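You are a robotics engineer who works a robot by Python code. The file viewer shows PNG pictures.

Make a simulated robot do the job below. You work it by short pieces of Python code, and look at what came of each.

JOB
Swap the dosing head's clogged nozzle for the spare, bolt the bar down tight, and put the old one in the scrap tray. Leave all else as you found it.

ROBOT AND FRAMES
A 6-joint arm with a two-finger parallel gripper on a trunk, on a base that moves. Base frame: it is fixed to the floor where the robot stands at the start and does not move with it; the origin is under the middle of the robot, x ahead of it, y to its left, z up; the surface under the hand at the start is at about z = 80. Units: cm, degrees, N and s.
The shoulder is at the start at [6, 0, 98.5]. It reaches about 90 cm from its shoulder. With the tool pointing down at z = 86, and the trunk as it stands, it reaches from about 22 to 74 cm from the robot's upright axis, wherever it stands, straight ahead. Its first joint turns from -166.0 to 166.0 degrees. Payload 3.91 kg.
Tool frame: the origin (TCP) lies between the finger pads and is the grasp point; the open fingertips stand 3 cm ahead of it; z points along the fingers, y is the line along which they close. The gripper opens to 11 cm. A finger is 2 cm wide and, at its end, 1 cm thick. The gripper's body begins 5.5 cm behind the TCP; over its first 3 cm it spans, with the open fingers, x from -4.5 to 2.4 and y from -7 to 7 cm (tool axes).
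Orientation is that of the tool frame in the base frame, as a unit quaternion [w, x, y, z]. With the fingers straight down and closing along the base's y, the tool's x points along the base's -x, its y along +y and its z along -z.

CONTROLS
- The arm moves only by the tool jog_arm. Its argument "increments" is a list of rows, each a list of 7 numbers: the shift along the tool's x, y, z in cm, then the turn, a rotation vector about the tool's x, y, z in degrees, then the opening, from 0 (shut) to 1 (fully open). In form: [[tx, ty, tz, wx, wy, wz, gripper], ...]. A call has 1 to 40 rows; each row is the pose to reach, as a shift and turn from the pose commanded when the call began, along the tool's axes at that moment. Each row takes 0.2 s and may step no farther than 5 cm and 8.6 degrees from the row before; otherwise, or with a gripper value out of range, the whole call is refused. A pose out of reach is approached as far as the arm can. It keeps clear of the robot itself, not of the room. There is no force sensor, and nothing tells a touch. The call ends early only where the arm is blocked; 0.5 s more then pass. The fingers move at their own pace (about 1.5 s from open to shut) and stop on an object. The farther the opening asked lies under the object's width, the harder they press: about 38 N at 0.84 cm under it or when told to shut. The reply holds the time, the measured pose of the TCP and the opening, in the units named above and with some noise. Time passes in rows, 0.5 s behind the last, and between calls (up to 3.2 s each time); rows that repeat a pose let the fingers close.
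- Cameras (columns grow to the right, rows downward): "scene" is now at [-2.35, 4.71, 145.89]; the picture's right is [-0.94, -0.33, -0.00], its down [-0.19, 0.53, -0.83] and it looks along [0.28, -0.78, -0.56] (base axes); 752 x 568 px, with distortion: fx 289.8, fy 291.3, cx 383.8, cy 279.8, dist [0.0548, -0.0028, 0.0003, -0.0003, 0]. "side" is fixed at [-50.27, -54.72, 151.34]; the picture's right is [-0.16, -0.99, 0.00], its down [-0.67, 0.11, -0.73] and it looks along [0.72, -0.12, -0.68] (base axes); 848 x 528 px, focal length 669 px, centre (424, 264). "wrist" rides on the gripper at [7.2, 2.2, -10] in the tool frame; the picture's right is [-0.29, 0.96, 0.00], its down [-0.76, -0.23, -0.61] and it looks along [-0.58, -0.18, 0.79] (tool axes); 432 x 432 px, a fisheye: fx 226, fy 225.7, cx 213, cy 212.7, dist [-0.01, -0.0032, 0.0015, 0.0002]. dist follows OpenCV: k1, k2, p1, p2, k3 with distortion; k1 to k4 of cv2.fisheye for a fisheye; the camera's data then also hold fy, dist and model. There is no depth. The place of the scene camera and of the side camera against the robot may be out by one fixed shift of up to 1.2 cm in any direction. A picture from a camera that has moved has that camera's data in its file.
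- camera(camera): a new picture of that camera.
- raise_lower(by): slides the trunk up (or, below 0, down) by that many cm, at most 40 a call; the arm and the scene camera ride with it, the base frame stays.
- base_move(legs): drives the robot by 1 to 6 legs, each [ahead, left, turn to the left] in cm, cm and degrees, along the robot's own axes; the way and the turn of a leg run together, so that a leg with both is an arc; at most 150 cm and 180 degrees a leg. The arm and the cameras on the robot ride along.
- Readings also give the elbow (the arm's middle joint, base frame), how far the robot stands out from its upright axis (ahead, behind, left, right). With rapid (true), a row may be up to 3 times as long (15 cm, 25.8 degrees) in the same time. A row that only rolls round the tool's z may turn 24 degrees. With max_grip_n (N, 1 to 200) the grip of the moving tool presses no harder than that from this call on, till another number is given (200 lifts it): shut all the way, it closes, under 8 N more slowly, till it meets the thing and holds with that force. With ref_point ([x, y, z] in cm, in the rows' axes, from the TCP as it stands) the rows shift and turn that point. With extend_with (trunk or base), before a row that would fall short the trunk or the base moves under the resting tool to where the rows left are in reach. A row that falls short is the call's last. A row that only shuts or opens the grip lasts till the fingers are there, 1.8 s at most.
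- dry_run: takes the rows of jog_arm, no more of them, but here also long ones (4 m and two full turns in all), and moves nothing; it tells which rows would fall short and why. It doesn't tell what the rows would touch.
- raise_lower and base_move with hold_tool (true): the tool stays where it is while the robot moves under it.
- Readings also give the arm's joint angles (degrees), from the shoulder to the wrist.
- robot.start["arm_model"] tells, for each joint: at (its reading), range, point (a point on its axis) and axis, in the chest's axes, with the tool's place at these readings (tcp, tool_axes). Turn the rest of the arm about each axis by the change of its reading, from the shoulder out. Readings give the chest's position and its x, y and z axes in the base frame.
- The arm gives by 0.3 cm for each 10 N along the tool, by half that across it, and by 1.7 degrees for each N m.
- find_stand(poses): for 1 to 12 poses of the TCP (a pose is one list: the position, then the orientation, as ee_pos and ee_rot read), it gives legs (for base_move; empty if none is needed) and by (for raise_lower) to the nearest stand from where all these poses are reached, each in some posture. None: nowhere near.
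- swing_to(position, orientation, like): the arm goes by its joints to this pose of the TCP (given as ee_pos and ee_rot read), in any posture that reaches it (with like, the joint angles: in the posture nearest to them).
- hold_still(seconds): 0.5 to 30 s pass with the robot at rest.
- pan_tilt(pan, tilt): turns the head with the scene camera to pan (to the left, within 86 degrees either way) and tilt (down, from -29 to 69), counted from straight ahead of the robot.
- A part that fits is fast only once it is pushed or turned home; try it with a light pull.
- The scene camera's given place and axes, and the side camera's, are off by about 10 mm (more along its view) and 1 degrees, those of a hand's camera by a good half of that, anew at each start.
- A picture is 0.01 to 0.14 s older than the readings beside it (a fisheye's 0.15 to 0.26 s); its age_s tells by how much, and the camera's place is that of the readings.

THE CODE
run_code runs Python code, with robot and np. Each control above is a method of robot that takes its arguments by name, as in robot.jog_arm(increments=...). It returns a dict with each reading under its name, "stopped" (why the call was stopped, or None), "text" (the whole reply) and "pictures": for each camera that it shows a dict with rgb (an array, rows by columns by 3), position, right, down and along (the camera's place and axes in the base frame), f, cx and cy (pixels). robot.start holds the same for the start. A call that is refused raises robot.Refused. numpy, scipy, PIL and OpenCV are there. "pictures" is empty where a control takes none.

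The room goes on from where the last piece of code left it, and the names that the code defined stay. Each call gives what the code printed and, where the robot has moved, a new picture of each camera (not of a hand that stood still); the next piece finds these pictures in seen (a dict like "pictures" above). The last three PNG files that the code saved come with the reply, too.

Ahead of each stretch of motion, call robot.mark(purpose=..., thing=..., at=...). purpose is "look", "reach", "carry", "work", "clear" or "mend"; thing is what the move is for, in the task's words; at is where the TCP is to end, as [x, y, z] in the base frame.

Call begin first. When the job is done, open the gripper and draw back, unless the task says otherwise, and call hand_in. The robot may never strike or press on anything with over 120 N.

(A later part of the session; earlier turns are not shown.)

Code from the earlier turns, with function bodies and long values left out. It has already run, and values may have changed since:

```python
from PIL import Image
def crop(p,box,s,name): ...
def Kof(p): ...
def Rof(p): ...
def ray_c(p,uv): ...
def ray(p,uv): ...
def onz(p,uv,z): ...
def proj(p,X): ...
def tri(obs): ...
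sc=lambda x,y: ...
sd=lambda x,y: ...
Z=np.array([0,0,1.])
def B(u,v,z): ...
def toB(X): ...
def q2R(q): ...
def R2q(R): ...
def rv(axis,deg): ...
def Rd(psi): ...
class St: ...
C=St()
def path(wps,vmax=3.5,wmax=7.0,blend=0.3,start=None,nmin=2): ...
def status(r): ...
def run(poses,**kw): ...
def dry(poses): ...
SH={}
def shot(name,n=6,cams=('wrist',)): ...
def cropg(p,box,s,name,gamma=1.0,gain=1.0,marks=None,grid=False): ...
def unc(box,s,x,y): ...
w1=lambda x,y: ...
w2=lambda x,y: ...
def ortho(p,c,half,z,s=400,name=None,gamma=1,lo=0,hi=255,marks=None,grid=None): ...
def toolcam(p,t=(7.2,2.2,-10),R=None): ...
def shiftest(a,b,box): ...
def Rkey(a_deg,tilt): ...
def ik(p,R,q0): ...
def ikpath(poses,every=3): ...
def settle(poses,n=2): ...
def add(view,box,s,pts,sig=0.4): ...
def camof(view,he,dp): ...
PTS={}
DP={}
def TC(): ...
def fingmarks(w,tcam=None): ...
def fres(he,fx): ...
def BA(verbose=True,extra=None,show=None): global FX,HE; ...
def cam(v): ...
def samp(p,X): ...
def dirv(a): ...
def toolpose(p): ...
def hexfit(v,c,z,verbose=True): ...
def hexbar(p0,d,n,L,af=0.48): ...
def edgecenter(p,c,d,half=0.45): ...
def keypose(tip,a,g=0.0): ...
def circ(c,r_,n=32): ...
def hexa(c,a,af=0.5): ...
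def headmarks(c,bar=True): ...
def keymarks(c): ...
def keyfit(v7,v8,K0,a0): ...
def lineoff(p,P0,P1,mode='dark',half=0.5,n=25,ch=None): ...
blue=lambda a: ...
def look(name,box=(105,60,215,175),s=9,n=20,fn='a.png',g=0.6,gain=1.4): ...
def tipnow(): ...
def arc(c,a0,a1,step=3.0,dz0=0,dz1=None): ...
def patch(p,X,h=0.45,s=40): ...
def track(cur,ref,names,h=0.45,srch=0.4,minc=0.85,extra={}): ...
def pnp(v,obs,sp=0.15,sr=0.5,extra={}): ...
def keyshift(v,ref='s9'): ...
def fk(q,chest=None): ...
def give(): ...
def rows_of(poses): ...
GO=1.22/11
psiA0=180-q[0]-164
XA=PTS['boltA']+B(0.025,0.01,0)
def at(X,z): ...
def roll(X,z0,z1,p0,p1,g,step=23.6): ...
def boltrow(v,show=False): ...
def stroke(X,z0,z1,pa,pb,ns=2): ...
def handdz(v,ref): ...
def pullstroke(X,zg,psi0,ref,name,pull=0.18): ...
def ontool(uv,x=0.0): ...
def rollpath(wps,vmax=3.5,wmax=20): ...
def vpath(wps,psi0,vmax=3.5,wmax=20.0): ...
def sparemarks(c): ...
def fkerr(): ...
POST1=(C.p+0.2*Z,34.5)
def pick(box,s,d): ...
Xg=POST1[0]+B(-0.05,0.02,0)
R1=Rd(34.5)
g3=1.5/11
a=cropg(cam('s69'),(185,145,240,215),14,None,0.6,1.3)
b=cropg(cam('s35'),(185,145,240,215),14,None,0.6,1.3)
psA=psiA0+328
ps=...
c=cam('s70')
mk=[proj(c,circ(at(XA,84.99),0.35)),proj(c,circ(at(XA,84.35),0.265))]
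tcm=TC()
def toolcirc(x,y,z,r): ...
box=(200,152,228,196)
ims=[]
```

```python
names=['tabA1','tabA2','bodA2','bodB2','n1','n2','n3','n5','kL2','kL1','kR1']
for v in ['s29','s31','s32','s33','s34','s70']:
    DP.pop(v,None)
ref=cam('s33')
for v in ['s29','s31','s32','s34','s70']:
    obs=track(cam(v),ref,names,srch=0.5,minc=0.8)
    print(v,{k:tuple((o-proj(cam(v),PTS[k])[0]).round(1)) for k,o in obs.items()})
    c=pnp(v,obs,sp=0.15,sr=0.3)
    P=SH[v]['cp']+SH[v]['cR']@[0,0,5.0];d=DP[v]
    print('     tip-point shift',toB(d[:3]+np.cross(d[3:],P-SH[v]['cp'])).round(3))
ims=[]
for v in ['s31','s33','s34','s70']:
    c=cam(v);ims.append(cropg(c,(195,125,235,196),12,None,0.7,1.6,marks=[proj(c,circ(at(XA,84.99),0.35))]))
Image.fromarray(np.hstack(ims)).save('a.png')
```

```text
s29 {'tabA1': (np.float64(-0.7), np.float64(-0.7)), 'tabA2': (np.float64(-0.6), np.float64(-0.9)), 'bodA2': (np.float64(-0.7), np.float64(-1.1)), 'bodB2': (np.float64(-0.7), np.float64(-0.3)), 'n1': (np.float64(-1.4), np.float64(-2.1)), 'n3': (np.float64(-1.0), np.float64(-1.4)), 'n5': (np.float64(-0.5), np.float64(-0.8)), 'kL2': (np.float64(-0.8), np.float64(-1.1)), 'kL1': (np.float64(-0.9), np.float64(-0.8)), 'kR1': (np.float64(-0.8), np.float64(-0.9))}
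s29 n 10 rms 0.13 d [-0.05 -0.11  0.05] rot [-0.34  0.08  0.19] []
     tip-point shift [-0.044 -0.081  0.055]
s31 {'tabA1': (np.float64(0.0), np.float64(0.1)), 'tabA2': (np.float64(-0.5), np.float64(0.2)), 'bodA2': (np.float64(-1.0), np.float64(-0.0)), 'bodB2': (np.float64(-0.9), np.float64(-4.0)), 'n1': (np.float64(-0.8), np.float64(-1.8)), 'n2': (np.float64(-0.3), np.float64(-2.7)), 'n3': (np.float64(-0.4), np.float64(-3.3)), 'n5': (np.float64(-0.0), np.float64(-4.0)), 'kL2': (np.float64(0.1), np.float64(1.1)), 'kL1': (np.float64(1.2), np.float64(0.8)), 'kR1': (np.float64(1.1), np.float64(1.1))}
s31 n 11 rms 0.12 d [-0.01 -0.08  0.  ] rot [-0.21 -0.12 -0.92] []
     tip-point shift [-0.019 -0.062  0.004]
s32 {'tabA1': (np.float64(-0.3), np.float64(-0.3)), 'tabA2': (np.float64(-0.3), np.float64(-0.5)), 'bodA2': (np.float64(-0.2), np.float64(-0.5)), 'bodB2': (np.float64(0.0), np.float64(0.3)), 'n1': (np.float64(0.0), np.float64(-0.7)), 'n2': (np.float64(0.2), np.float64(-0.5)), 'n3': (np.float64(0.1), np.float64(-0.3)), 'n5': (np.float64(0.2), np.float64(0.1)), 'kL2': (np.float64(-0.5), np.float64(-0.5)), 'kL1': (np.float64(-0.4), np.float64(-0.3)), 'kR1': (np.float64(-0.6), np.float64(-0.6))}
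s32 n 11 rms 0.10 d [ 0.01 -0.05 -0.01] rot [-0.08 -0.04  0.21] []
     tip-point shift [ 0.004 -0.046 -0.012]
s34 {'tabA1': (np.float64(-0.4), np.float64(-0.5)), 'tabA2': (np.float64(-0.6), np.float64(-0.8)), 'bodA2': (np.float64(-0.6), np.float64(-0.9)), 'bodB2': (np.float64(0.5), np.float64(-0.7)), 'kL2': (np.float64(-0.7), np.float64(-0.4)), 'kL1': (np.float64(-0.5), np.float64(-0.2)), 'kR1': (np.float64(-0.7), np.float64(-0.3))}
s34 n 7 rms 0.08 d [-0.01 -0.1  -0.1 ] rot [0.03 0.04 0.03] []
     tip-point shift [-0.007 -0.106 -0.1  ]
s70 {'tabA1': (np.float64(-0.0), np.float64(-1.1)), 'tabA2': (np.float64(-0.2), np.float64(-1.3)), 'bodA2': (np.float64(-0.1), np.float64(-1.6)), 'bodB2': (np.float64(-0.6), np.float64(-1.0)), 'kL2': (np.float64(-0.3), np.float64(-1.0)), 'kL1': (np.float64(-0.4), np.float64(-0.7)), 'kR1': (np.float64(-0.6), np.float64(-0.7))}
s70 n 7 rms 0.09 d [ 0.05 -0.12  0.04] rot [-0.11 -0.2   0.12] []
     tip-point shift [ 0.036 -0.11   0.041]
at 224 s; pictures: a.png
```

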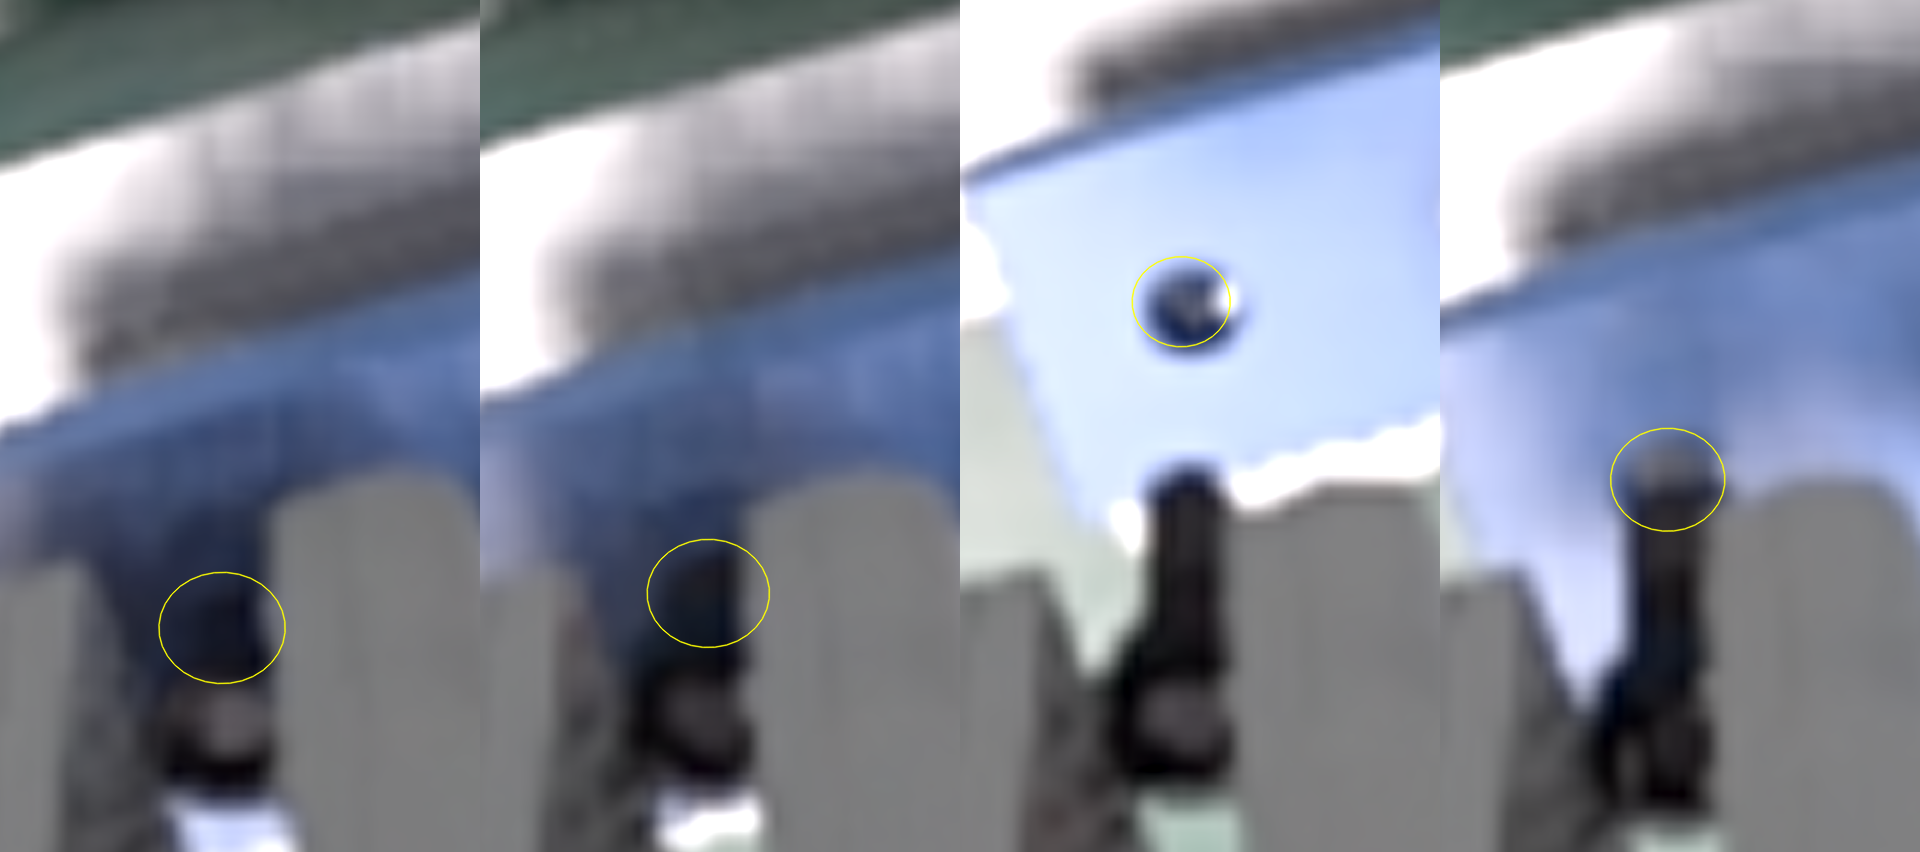

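```python
XA2=XA+B(-0.06,0.10,0);RA=Rd(psA)
robot.mark(purpose="carry",thing="bolt",at=at(XA2,88.5).round(2).tolist())
run(settle([(at(XA2,z),RA,0.0) for z in (90.2,89.95,89.65)],2));fkerr()
def chk(v,ref,X,n=16,nm=names):
    shot(v,n);DP.pop(v,None);obs=track(cam(v),ref,nm,srch=0.5,minc=0.8);c=pnp(v,obs,sp=0.15,sr=0.3);d=DP[v]
    print('     tip-point',toB(SH[v]['cp']-X+d[:3]+np.cross(d[3:],-5*Z))[:2].round(3),'z %.2f'%(SH[v]['cp'][2]+d[2]),'boltrow',boltrow(v));return c
c=chk('s71',ref,XA)
Image.fromarray(np.hstack([cropg(SH[v],box,22,None,0.8,2.2) for v in ('s70','s71')])).save('a.png')
```

```text
t 225.2 stop None | uvz [20.741 62.9   89.71 ] err [-0.034  0.046  0.06 ] rot err [-0.   -0.26 -0.03] grip 0.83 q [39.5, 36.8, 0.0, 82.6, -0.3, 60.5, -163.6]
   fk-cmd [ 0.13 -0.06  0.09] [-0.18 -0.3   0.02]
s71 n 11 rms 0.16 d [-0.01 -0.02  0.1 ] rot [ 0.3  -0.27  0.11] []
     tip-point [-0.089  0.056] z 89.75 boltrow (np.float64(191.29999999999953), np.float64(2.49))
at 225 s; pictures: scene, wrist, side, a.png
```

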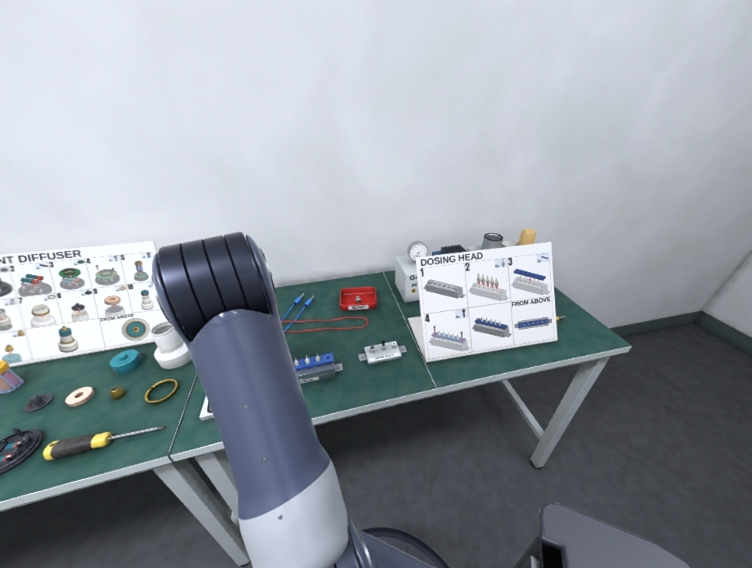

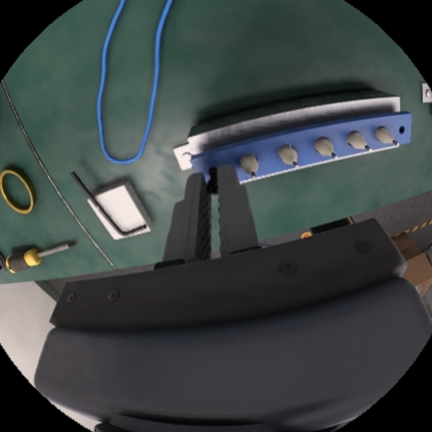

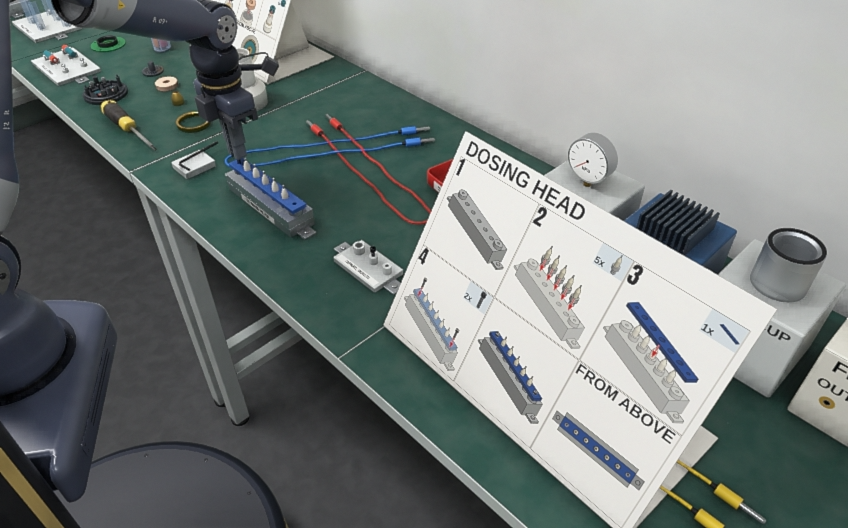

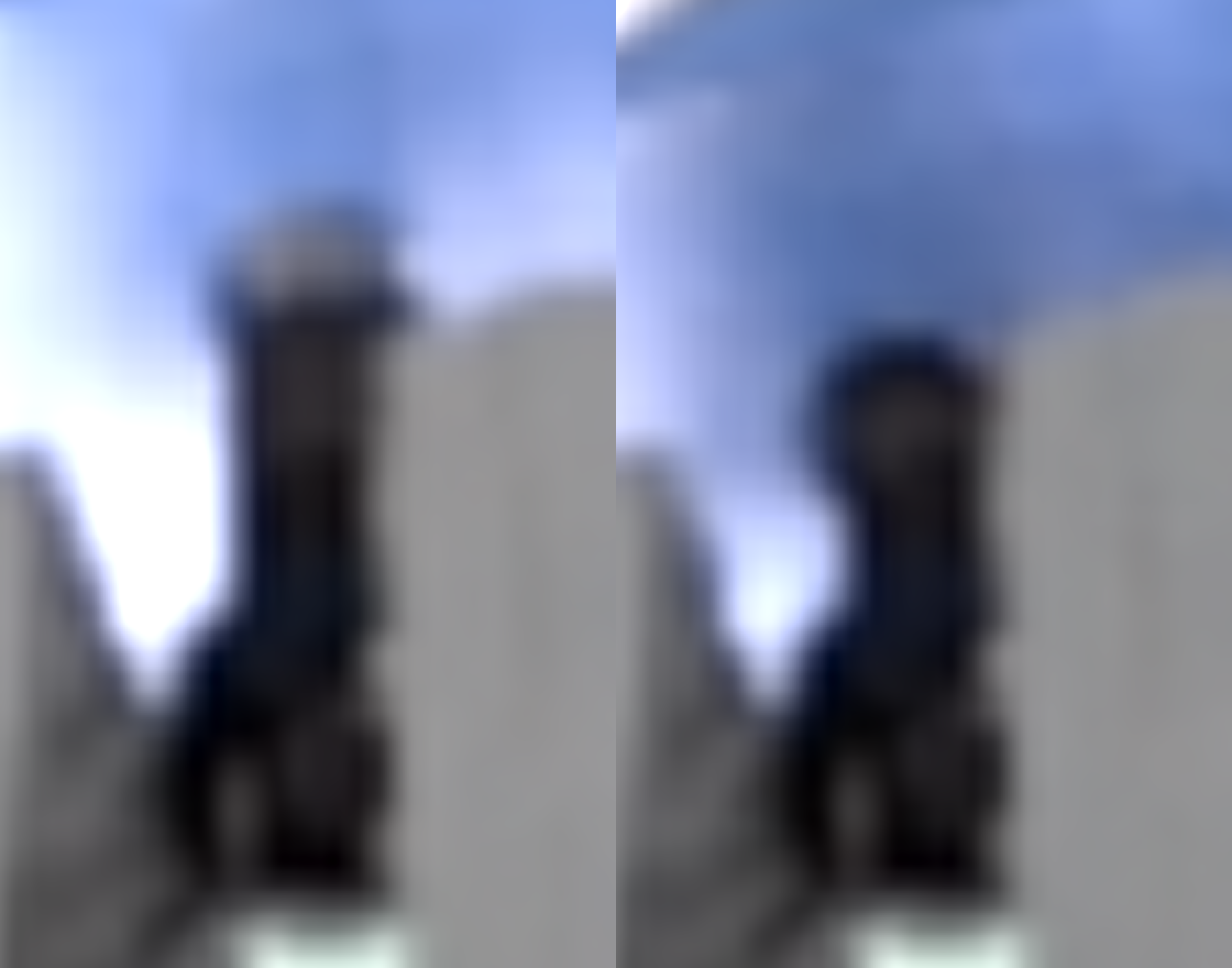

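```python
XA2=XA+B(-0.02,0.07,0)
run(settle([(at(XA2,z),RA,0.0) for z in (89.5,89.3,89.1,88.95)],2));fkerr()
c=chk('s72',ref,XA)
Image.fromarray(np.hstack([cropg(SH[v],box,22,None,0.8,2.2) for v in ('s71','s72')])).save('a.png')
```

```text
t 226.5 stop None | uvz [20.77  62.981 89.   ] err [-0.045  0.157  0.05 ] rot err [-0.   -0.26 -0.03] grip 0.83 q [39.6, 37.6, 0.0, 82.8, -0.3, 59.5, -163.6]
   fk-cmd [0.04 0.08 0.03] [-0.18 -0.3  -0.07]
s72 n 11 rms 0.10 d [-0.06 -0.01  0.05] rot [-0.35 -0.12  0.11] []
     tip-point [-0.086  0.091] z 89.00 boltrow (np.float64(191.49999999999952), np.float64(2.47))
at 227 s; pictures: scene, wrist, side, a.png
```

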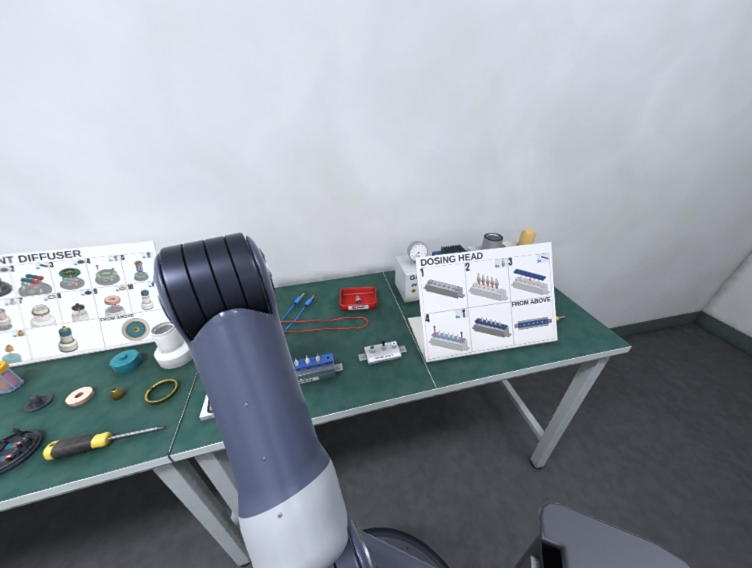

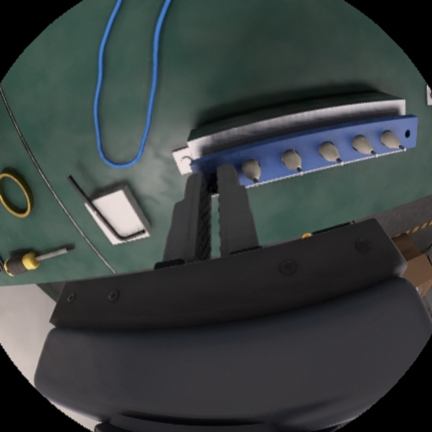

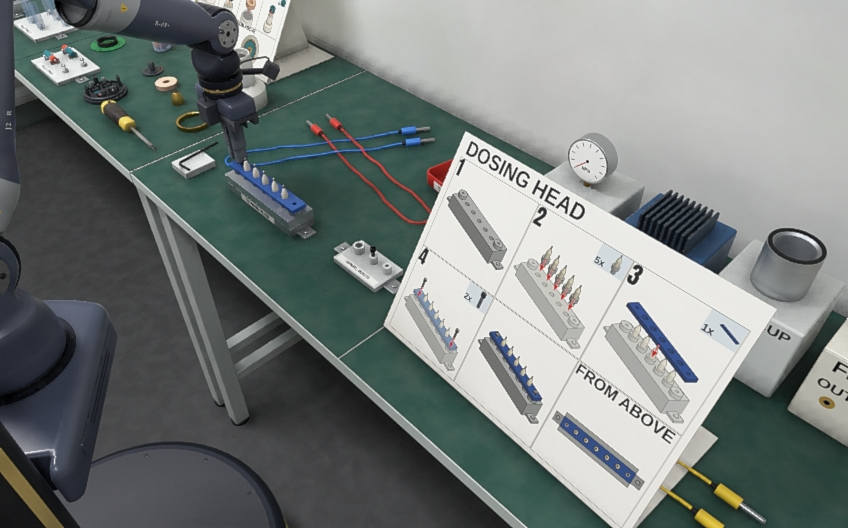

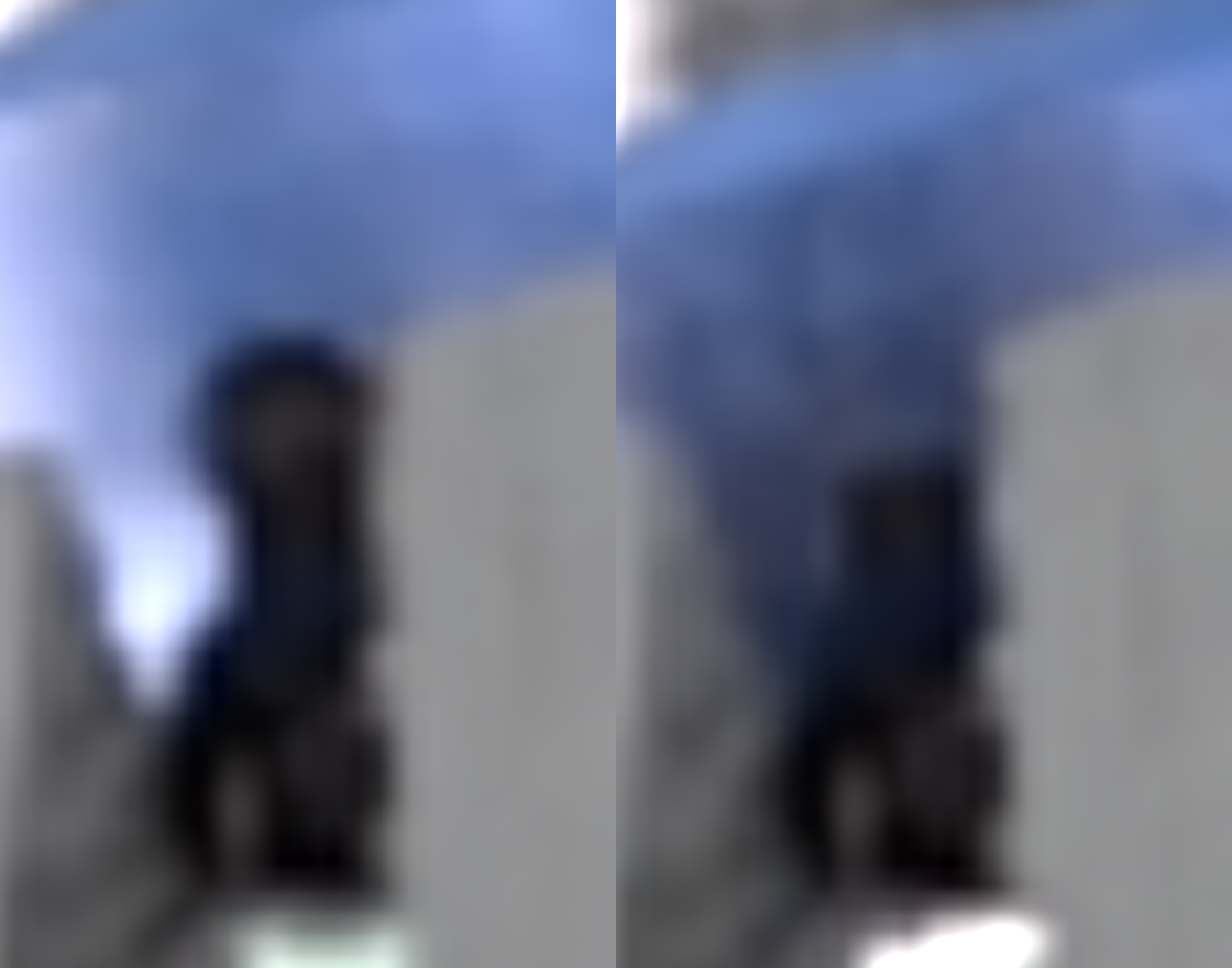

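```python
XA3=XA+B(0.0,0.02,0)
run(settle([(at(XA3,z),RA,0.0) for z in (88.75,88.5,88.35,88.28)],1));fkerr()
c=chk('s73',ref,XA)
robot.mark(purpose="work",thing="bolt",at=at(XA,88.2).round(2).tolist())
run(settle(roll(XA,88.28,88.25,psA,psA-24,0.0,12)+roll(XA,88.25,88.17,psA-24,psiA0,0.0),2));fkerr()
ref0=cam('s28')
c=chk('s74',ref0,XA,nm=['tabA1','tabA2','bodA1','bodA2','kL2','kL1','kR1','kR2'])
Image.fromarray(np.hstack([cropg(SH[v],box,22,None,0.8,2.2) for v in ('s73','s74','s28')])).save('a.png');print(boltrow('s28'))
```

```text
t 227.6 stop None | uvz [20.791 62.898 88.38 ] err [-0.044  0.124  0.1  ] rot err [-0.31 -0.35 -0.08] grip 0.83 q [39.4, 38.0, 0.0, 83.4, -0.5, 58.3, -163.4]
   fk-cmd [0.1  0.05 0.09] [-0.42 -0.4   0.04]
s73 n 11 rms 0.14 d [-0.06 -0.08  0.16] rot [-0.61 -0.07  0.07] []
     tip-point [-0.067 -0.004] z 88.44 boltrow (np.float64(191.09999999999954), np.float64(2.52))
t 231.1 stop None | uvz [20.769 62.859 88.23 ] err [-0.066  0.105  0.06 ] rot err [-0.09  0.24 -0.36] grip 0.83 q [39.7, 38.1, 0.0, 83.5, 0.2, 58.2, 164.4]
   fk-cmd [0.05 0.03 0.07] [-0.16  0.14 -0.43]
s74 n 8 rms 0.09 d [0.02 0.06 0.02] rot [-0.11  0.51  0.94] []
     tip-point [0.069 0.069] z 88.19 boltrow (np.float64(191.39999999999952), np.float64(2.48))
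(np.float64(189.09999999999965), np.float64(2.77))
at 231 s; pictures: scene, wrist, side, a.png
```

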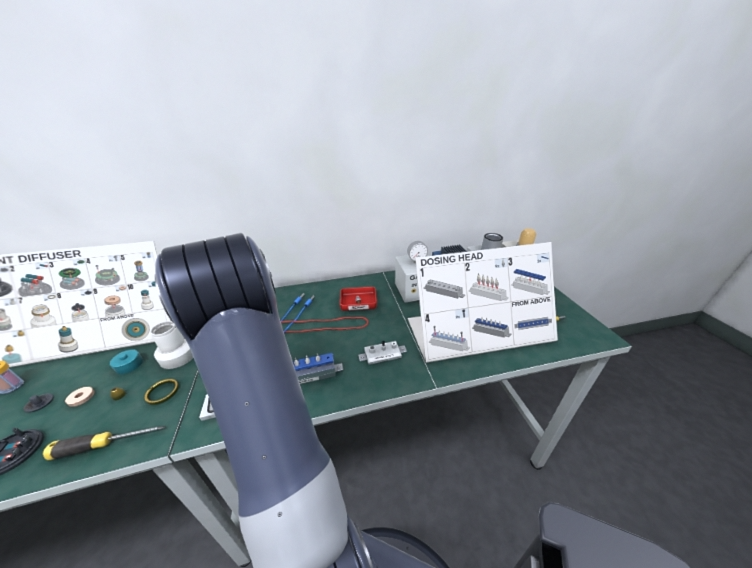

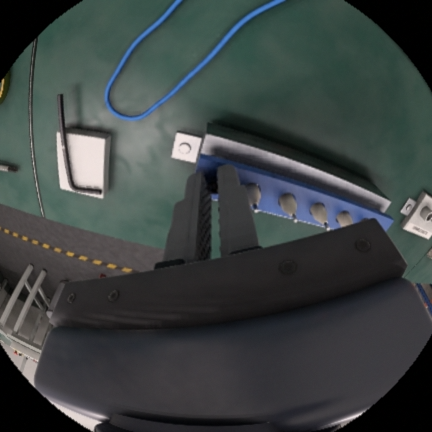

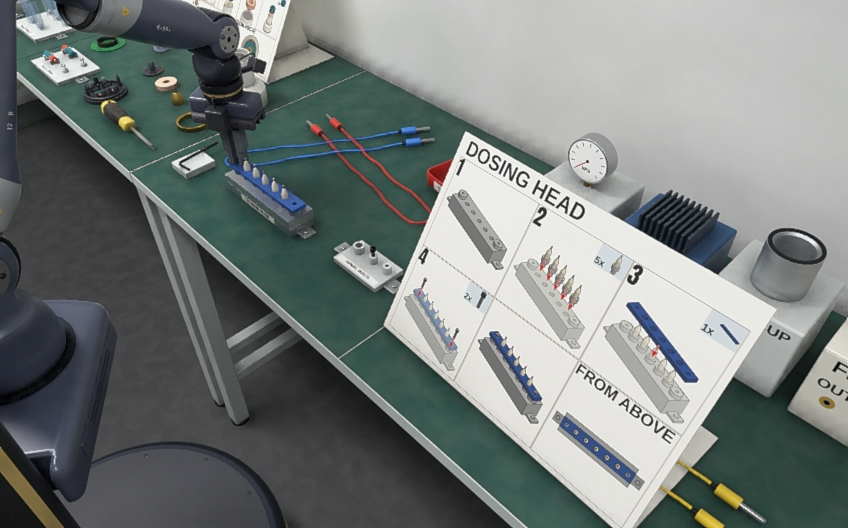

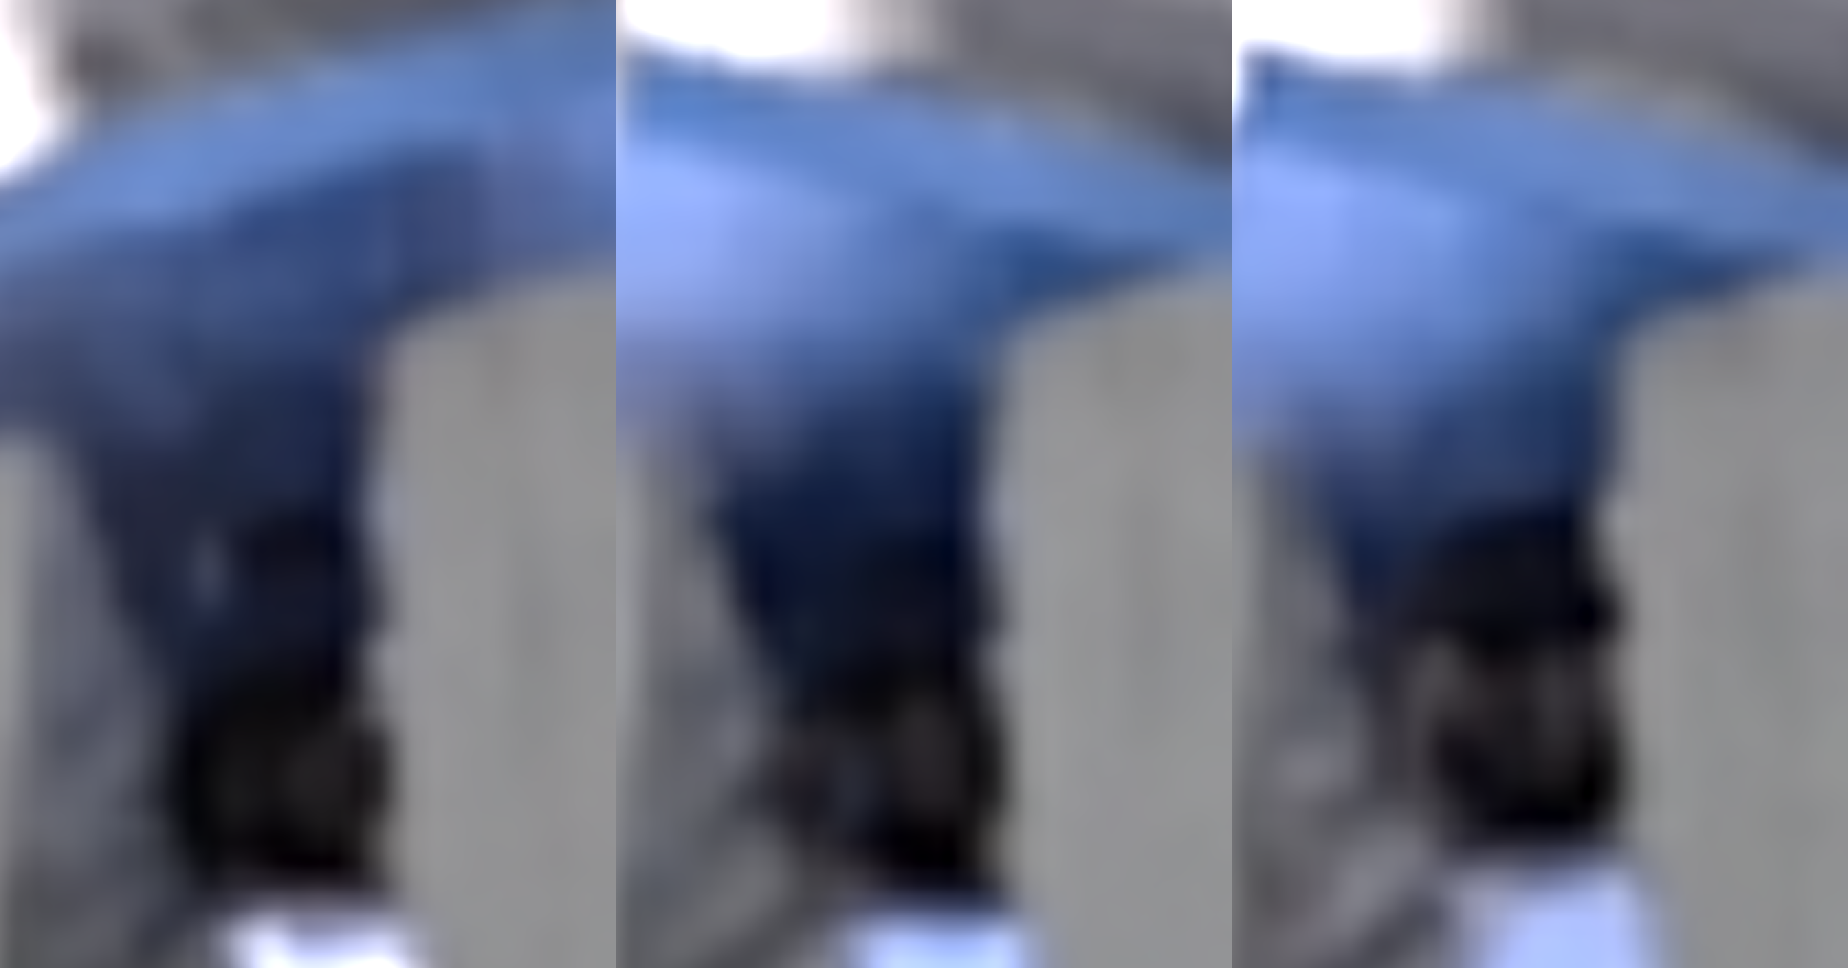

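```python
NM0=['tabA1','tabA2','bodA1','bodA2','kL2','kL1','kR1','kR2']
def instroke(X,z0,z1,pa,pb,press=0.05,ns=2):
    zc=C.p[2]
    ps=[(at(X,zc),Rd(pb),GO)]+roll(X,zc,z0,pb,pa,GO)+[(at(X,z0),Rd(pa),GO),(at(X,z0),Rd(pa),0)]
    r=roll(X,z0-press,z1,pa,pb,0)
    return run(settle(ps+r,ns))
robot.mark(purpose="work",thing="bolt",at=at(XA,88.15).round(2).tolist())
instroke(XA,88.33,88.15,psA,psiA0,0.09);fkerr()
c=chk('s75',ref0,XA,nm=NM0)
for v in ['s28','s29','s30','s31','s32','s33','s73','s74','s75']: print(v,round(SH[v]['cp'][2],2),round(DP.get(v,np.zeros(6))[2],2),boltrow(v)[1],round(SH[v]['cp'][2]+DP.get(v,np.zeros(6))[2]-boltrow(v)[1],2))
Image.fromarray(np.hstack([cropg(SH[v],box,22,None,0.8,2.2) for v in ('s74','s75','s28')])).save('a.png')
```

```text
t 238.3 stop None | uvz [20.747 62.82  88.23 ] err [-0.087  0.066  0.08 ] rot err [ 0.24 -0.08  0.  ] grip 0.87 q [39.6, 38.4, 0.0, 83.1, 0.0, 58.8, 164.1]
   fk-cmd [0.08 0.04 0.03] [ 0.27 -0.16  0.08]
s75 n 8 rms 0.21 d [-0.02  0.01 -0.01] rot [0.26 0.43 0.72] []
     tip-point [ 0.019 -0.014] z 88.14 boltrow (np.float64(189.29999999999964), np.float64(2.74))
s28 88.08 0.0 2.77 85.31
s29 88.15 0.05 2.7800000000000002 85.43
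s30 88.37 0.0 2.73 85.64
s31 88.53 0.0 2.73 85.81
s32 88.77 -0.01 2.77 85.99
s33 89.07 0.0 2.77 86.3
s73 88.28 0.16 2.52 85.92
s74 88.17 0.02 2.48 85.71
s75 88.15 -0.01 2.74 85.4
at 238 s; pictures: scene, wrist, side, a.png
```

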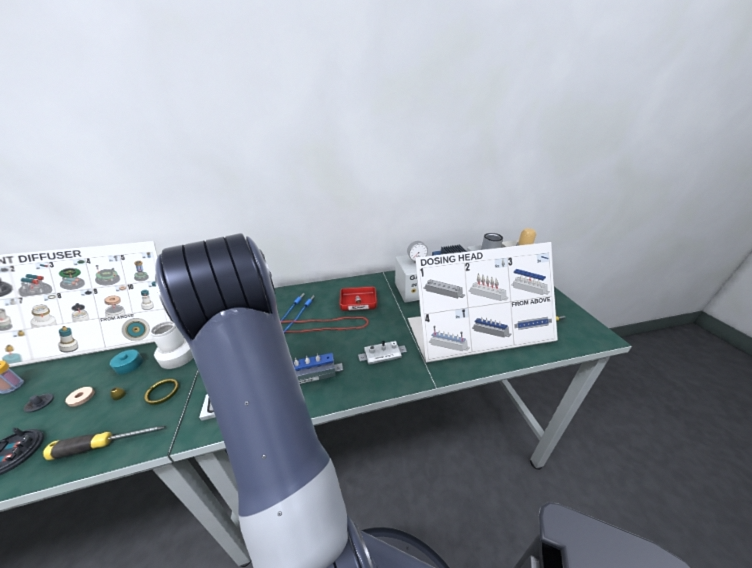

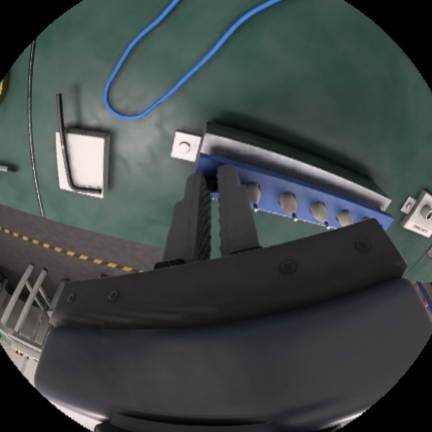

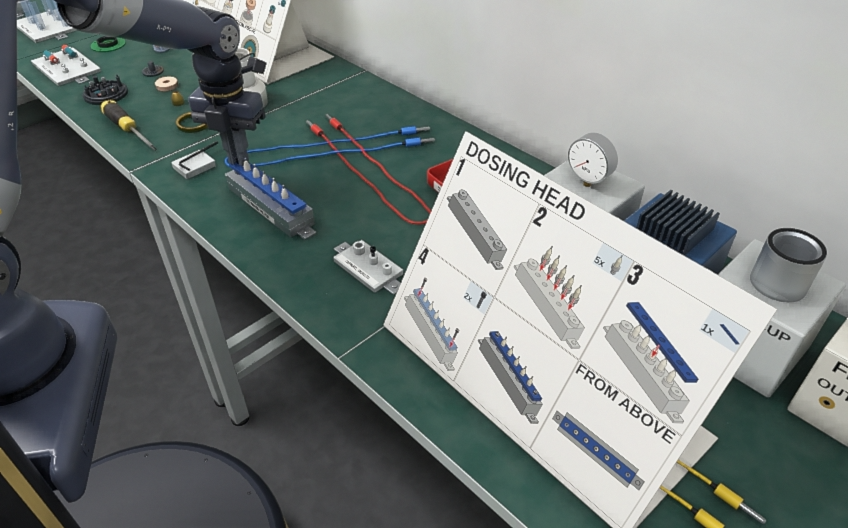

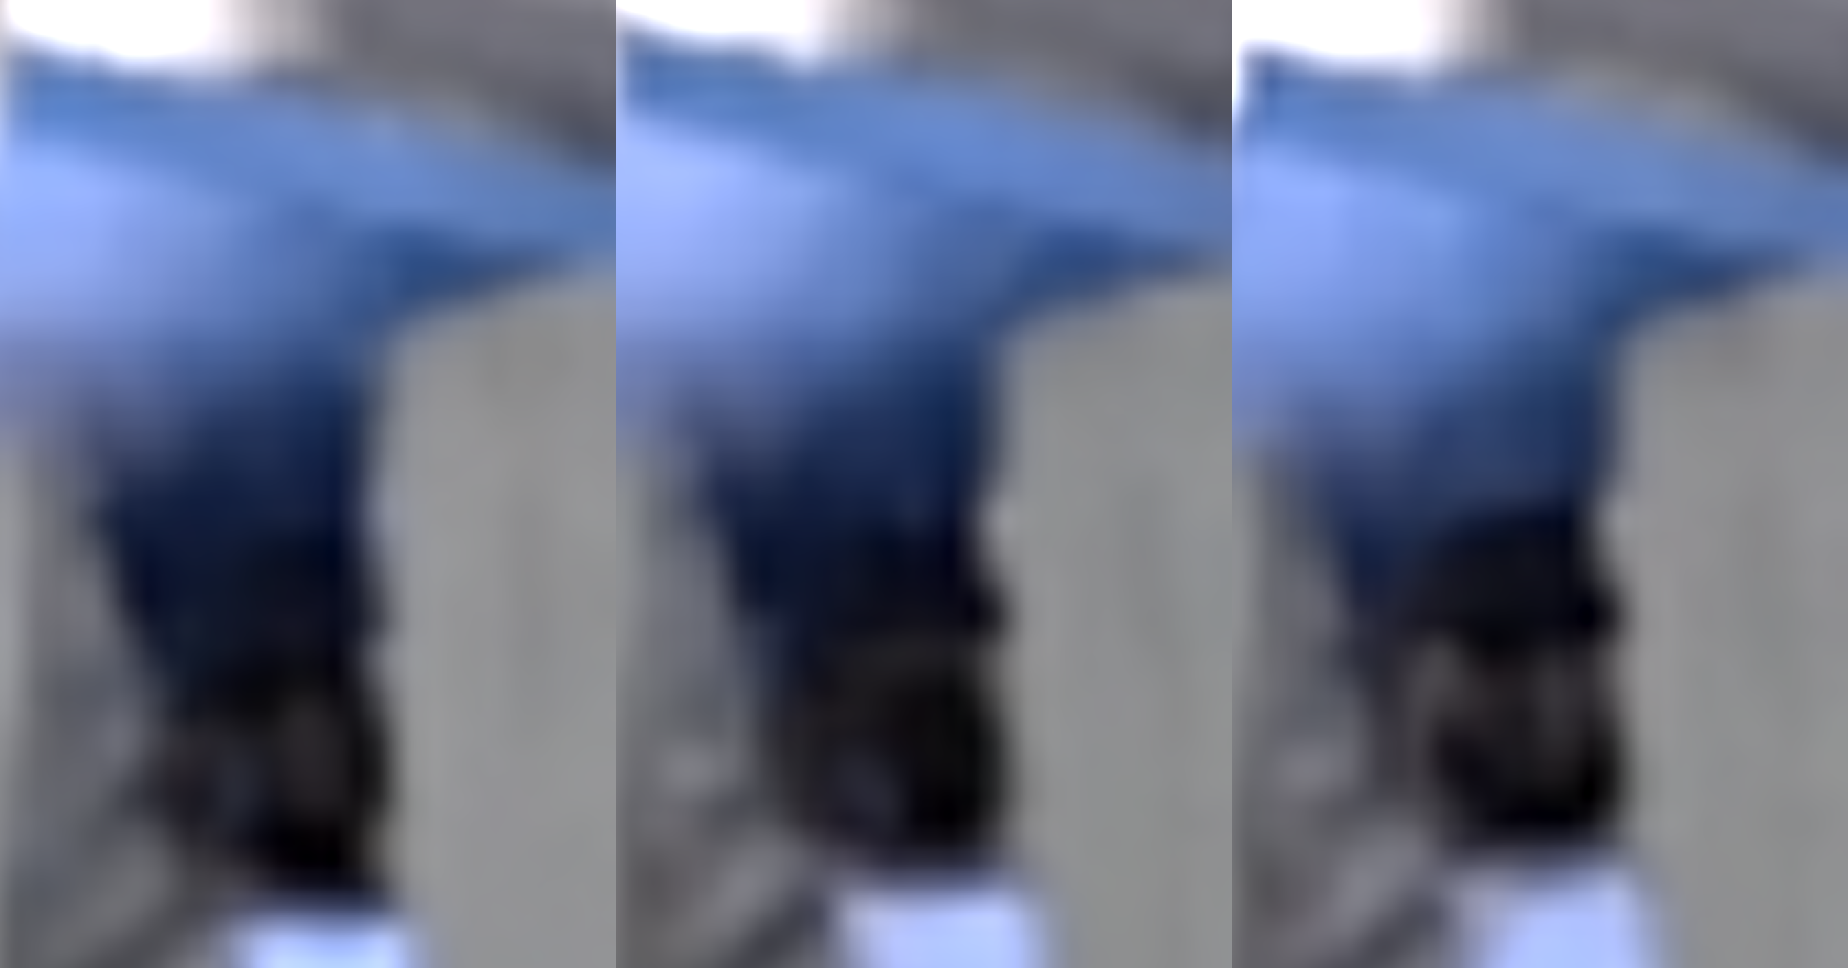

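```python
def headz(v,X,Xax=None):
    """height of the head's top from its far edge, the bolt's axis taken as fixed at X"""
    y=boltrow(v)[0];c=cam(v);zz=np.linspace(84.8,86.6,181)
    yy=np.array([proj(c,circ(at(X,z),0.425,90))[:,1].max() for z in zz]);return round(zz[np.argmin(abs(yy-y))],2)
robot.mark(purpose="work",thing="bolt",at=at(XA,88.08).round(2).tolist())
instroke(XA,88.22,88.11,psA,psiA0,0.03);fkerr()
c=chk('s76',ref0,XA,nm=NM0)
instroke(XA,88.16,88.08,psA,psiA0,0.01);fkerr()
c=chk('s77',ref0,XA,nm=NM0)
for v in ['s28','s74','s75','s76','s77']: print(v,headz(v,XA))
Image.fromarray(np.hstack([cropg(SH[v],box,22,None,0.8,2.2) for v in ('s76','s77','s28')])).save('a.png')
```

```text
t 245.5 stop None | uvz [20.749 62.906 88.23 ] err [-0.086  0.152  0.12 ] rot err [ 0.17 -0.16 -0.13] grip 0.85 q [39.6, 38.3, 0.0, 83.3, -0.1, 58.5, 164.4]
   fk-cmd [0.04 0.03 0.06] [ 0.06 -0.18 -0.17]
s76 n 8 rms 0.17 d [ 0.02  0.03 -0.02] rot [0.13 0.21 0.75] []
     tip-point [0.034 0.014] z 88.09 boltrow (np.float64(189.9999999999996), np.float64(2.65))
t 252.8 stop None | uvz [20.736 62.872 88.19 ] err [-0.099  0.119  0.11 ] rot err [ 0.08 -0.08 -0.25] grip 0.88 q [39.5, 38.3, 0.0, 83.5, -0.2, 58.3, 164.7]
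   fk-cmd [ 0.07 -0.05 -0.01] [ 0.03 -0.27 -0.32]
s77 n 8 rms 0.07 d [0.   0.01 0.03] rot [-0.06  0.05  0.13] []
     tip-point [0.007 0.013] z 88.11 boltrow (np.float64(188.99999999999966), np.float64(2.7800000000000002))
s28 85.32
s74 85.59
s75 85.4
s76 85.4
s77 85.31
at 253 s; pictures: scene, wrist, side, a.png
```

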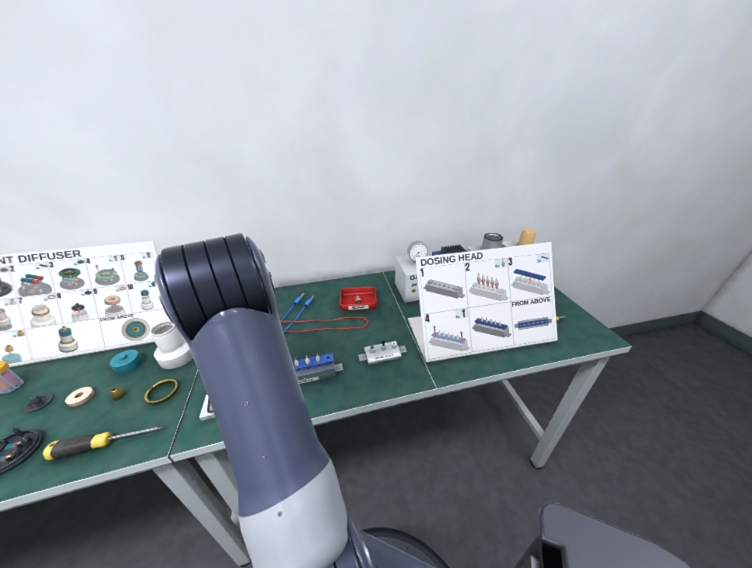

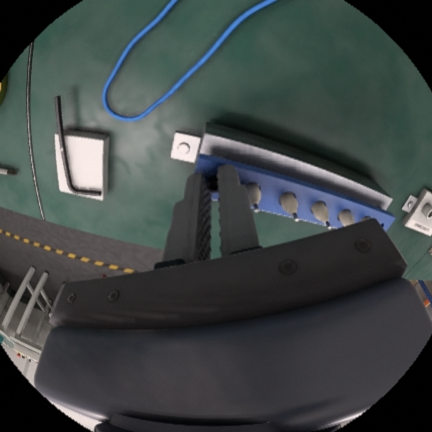

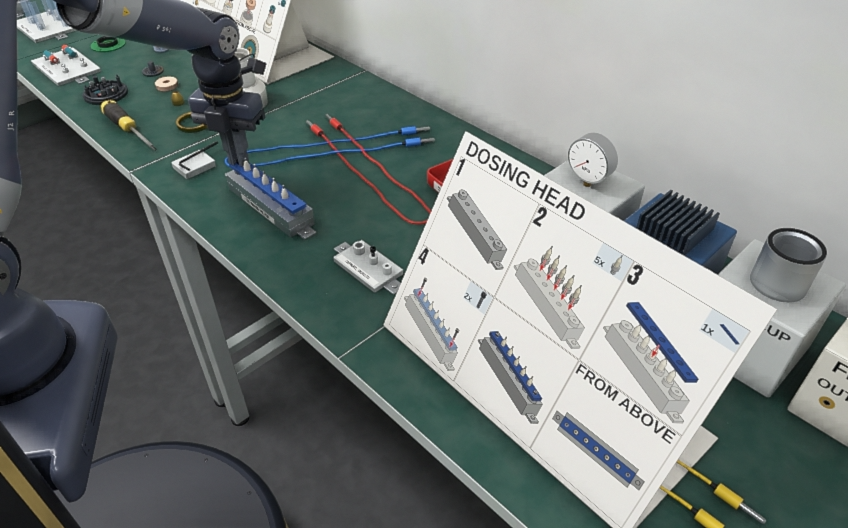

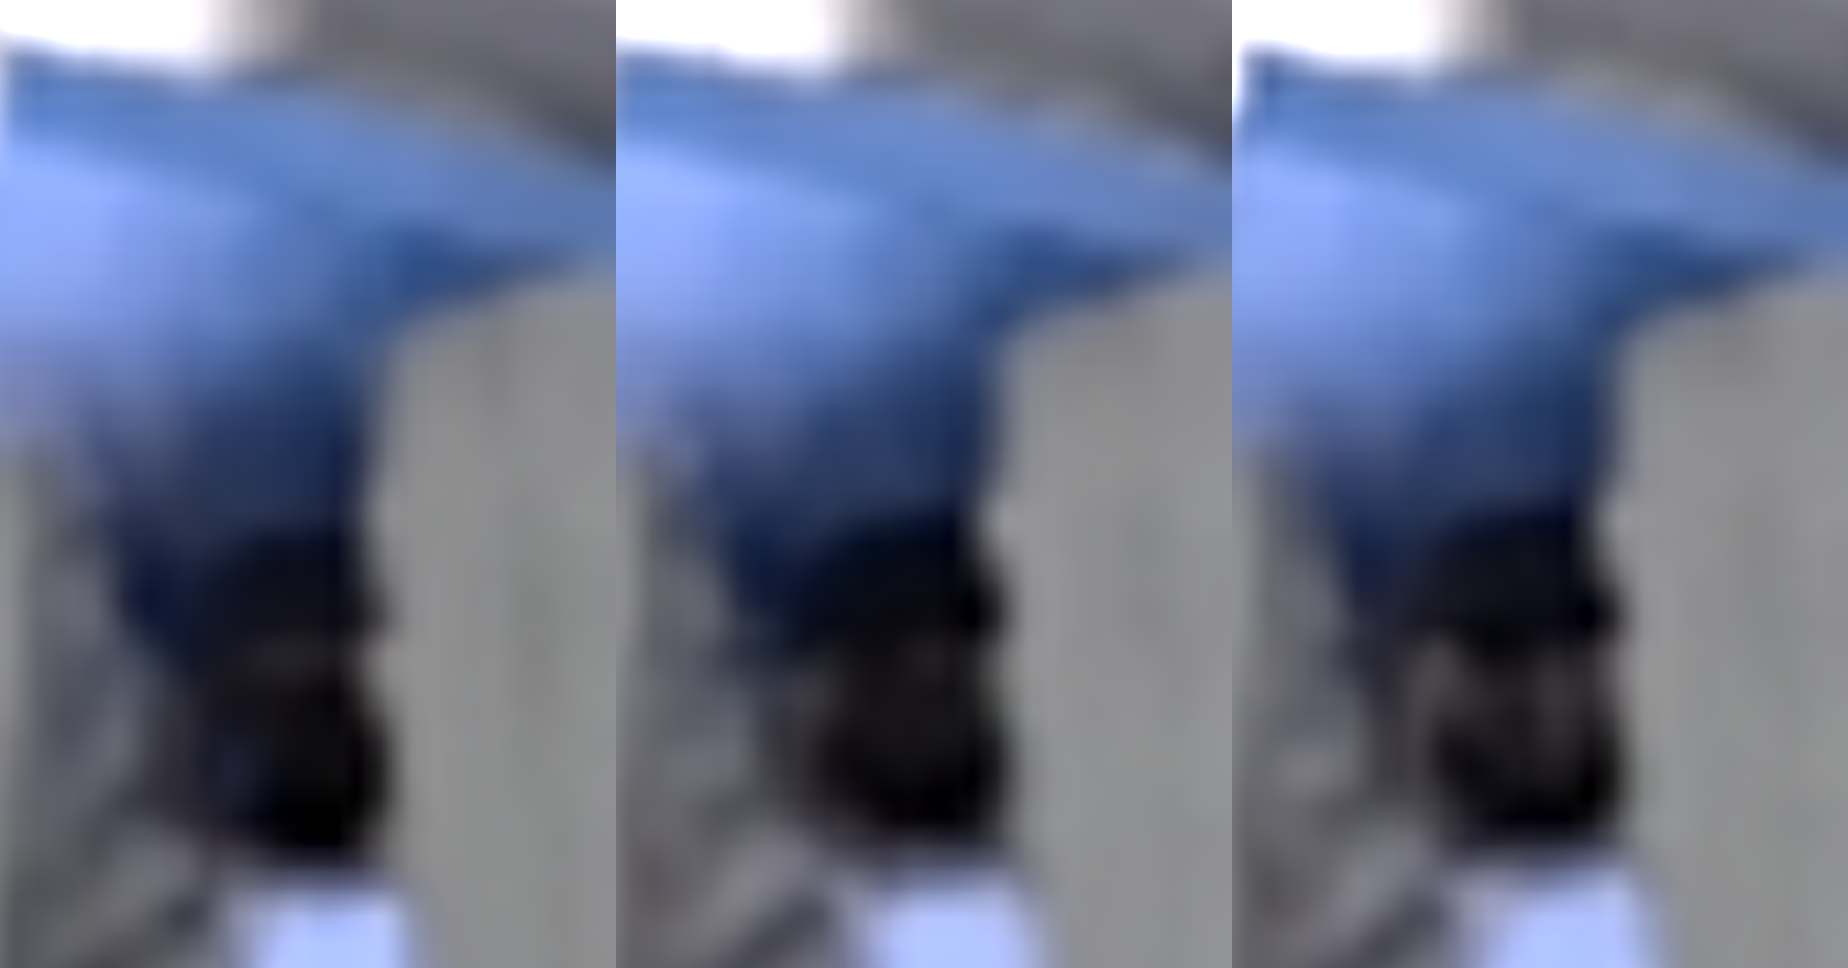

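```python
z=88.1
run([(at(XA,88.08),Rd(psiA0),GO)]+roll(XA,88.08,z,psiA0,psA,GO)+[(at(XA,z),Rd(psA),GO),(at(XA,z),Rd(psA),0)]);fkerr()
shot('s78a',8)
run(settle(roll(XA,z,88.07,psA,psiA0,0),2));fkerr()
c=chk('s78',ref0,XA,nm=NM0);print(headz('s78',XA),SH['s78']['age_s'] if 'age_s' in SH['s78'] else None)
Image.fromarray(np.hstack([cropg(SH[v],box,22,None,0.8,2.6) for v in ('s78a','s78','s77')])).save('a.png')
```

```text
t 256.8 stop None | uvz [20.738 62.886 88.22 ] err [-0.096  0.132  0.12 ] rot err [ 0.2  -0.11 -0.03] grip 0.79 q [39.6, 38.4, 0.0, 83.2, -0.1, 58.6, -163.7]
   fk-cmd [0.05 0.04 0.03] [ 0.15 -0.21 -0.07]
t 260.1 stop None | uvz [20.765 62.917 88.19 ] err [-0.069  0.163  0.12 ] rot err [ 0.08 -0.08  0.11] grip 0.84 q [39.6, 38.3, 0.0, 83.5, -0.1, 58.1, 164.1]
   fk-cmd [0.04 0.03 0.  ] [-0.13 -0.13  0.13]
s78 n 8 rms 0.11 d [0.03 0.05 0.05] rot [-0.19  0.04  1.  ] []
     tip-point [0.037 0.067] z 88.12 boltrow (np.float64(189.29999999999964), np.float64(2.74))
85.27 0.203
at 260 s; pictures: scene, wrist, side, a.png
```

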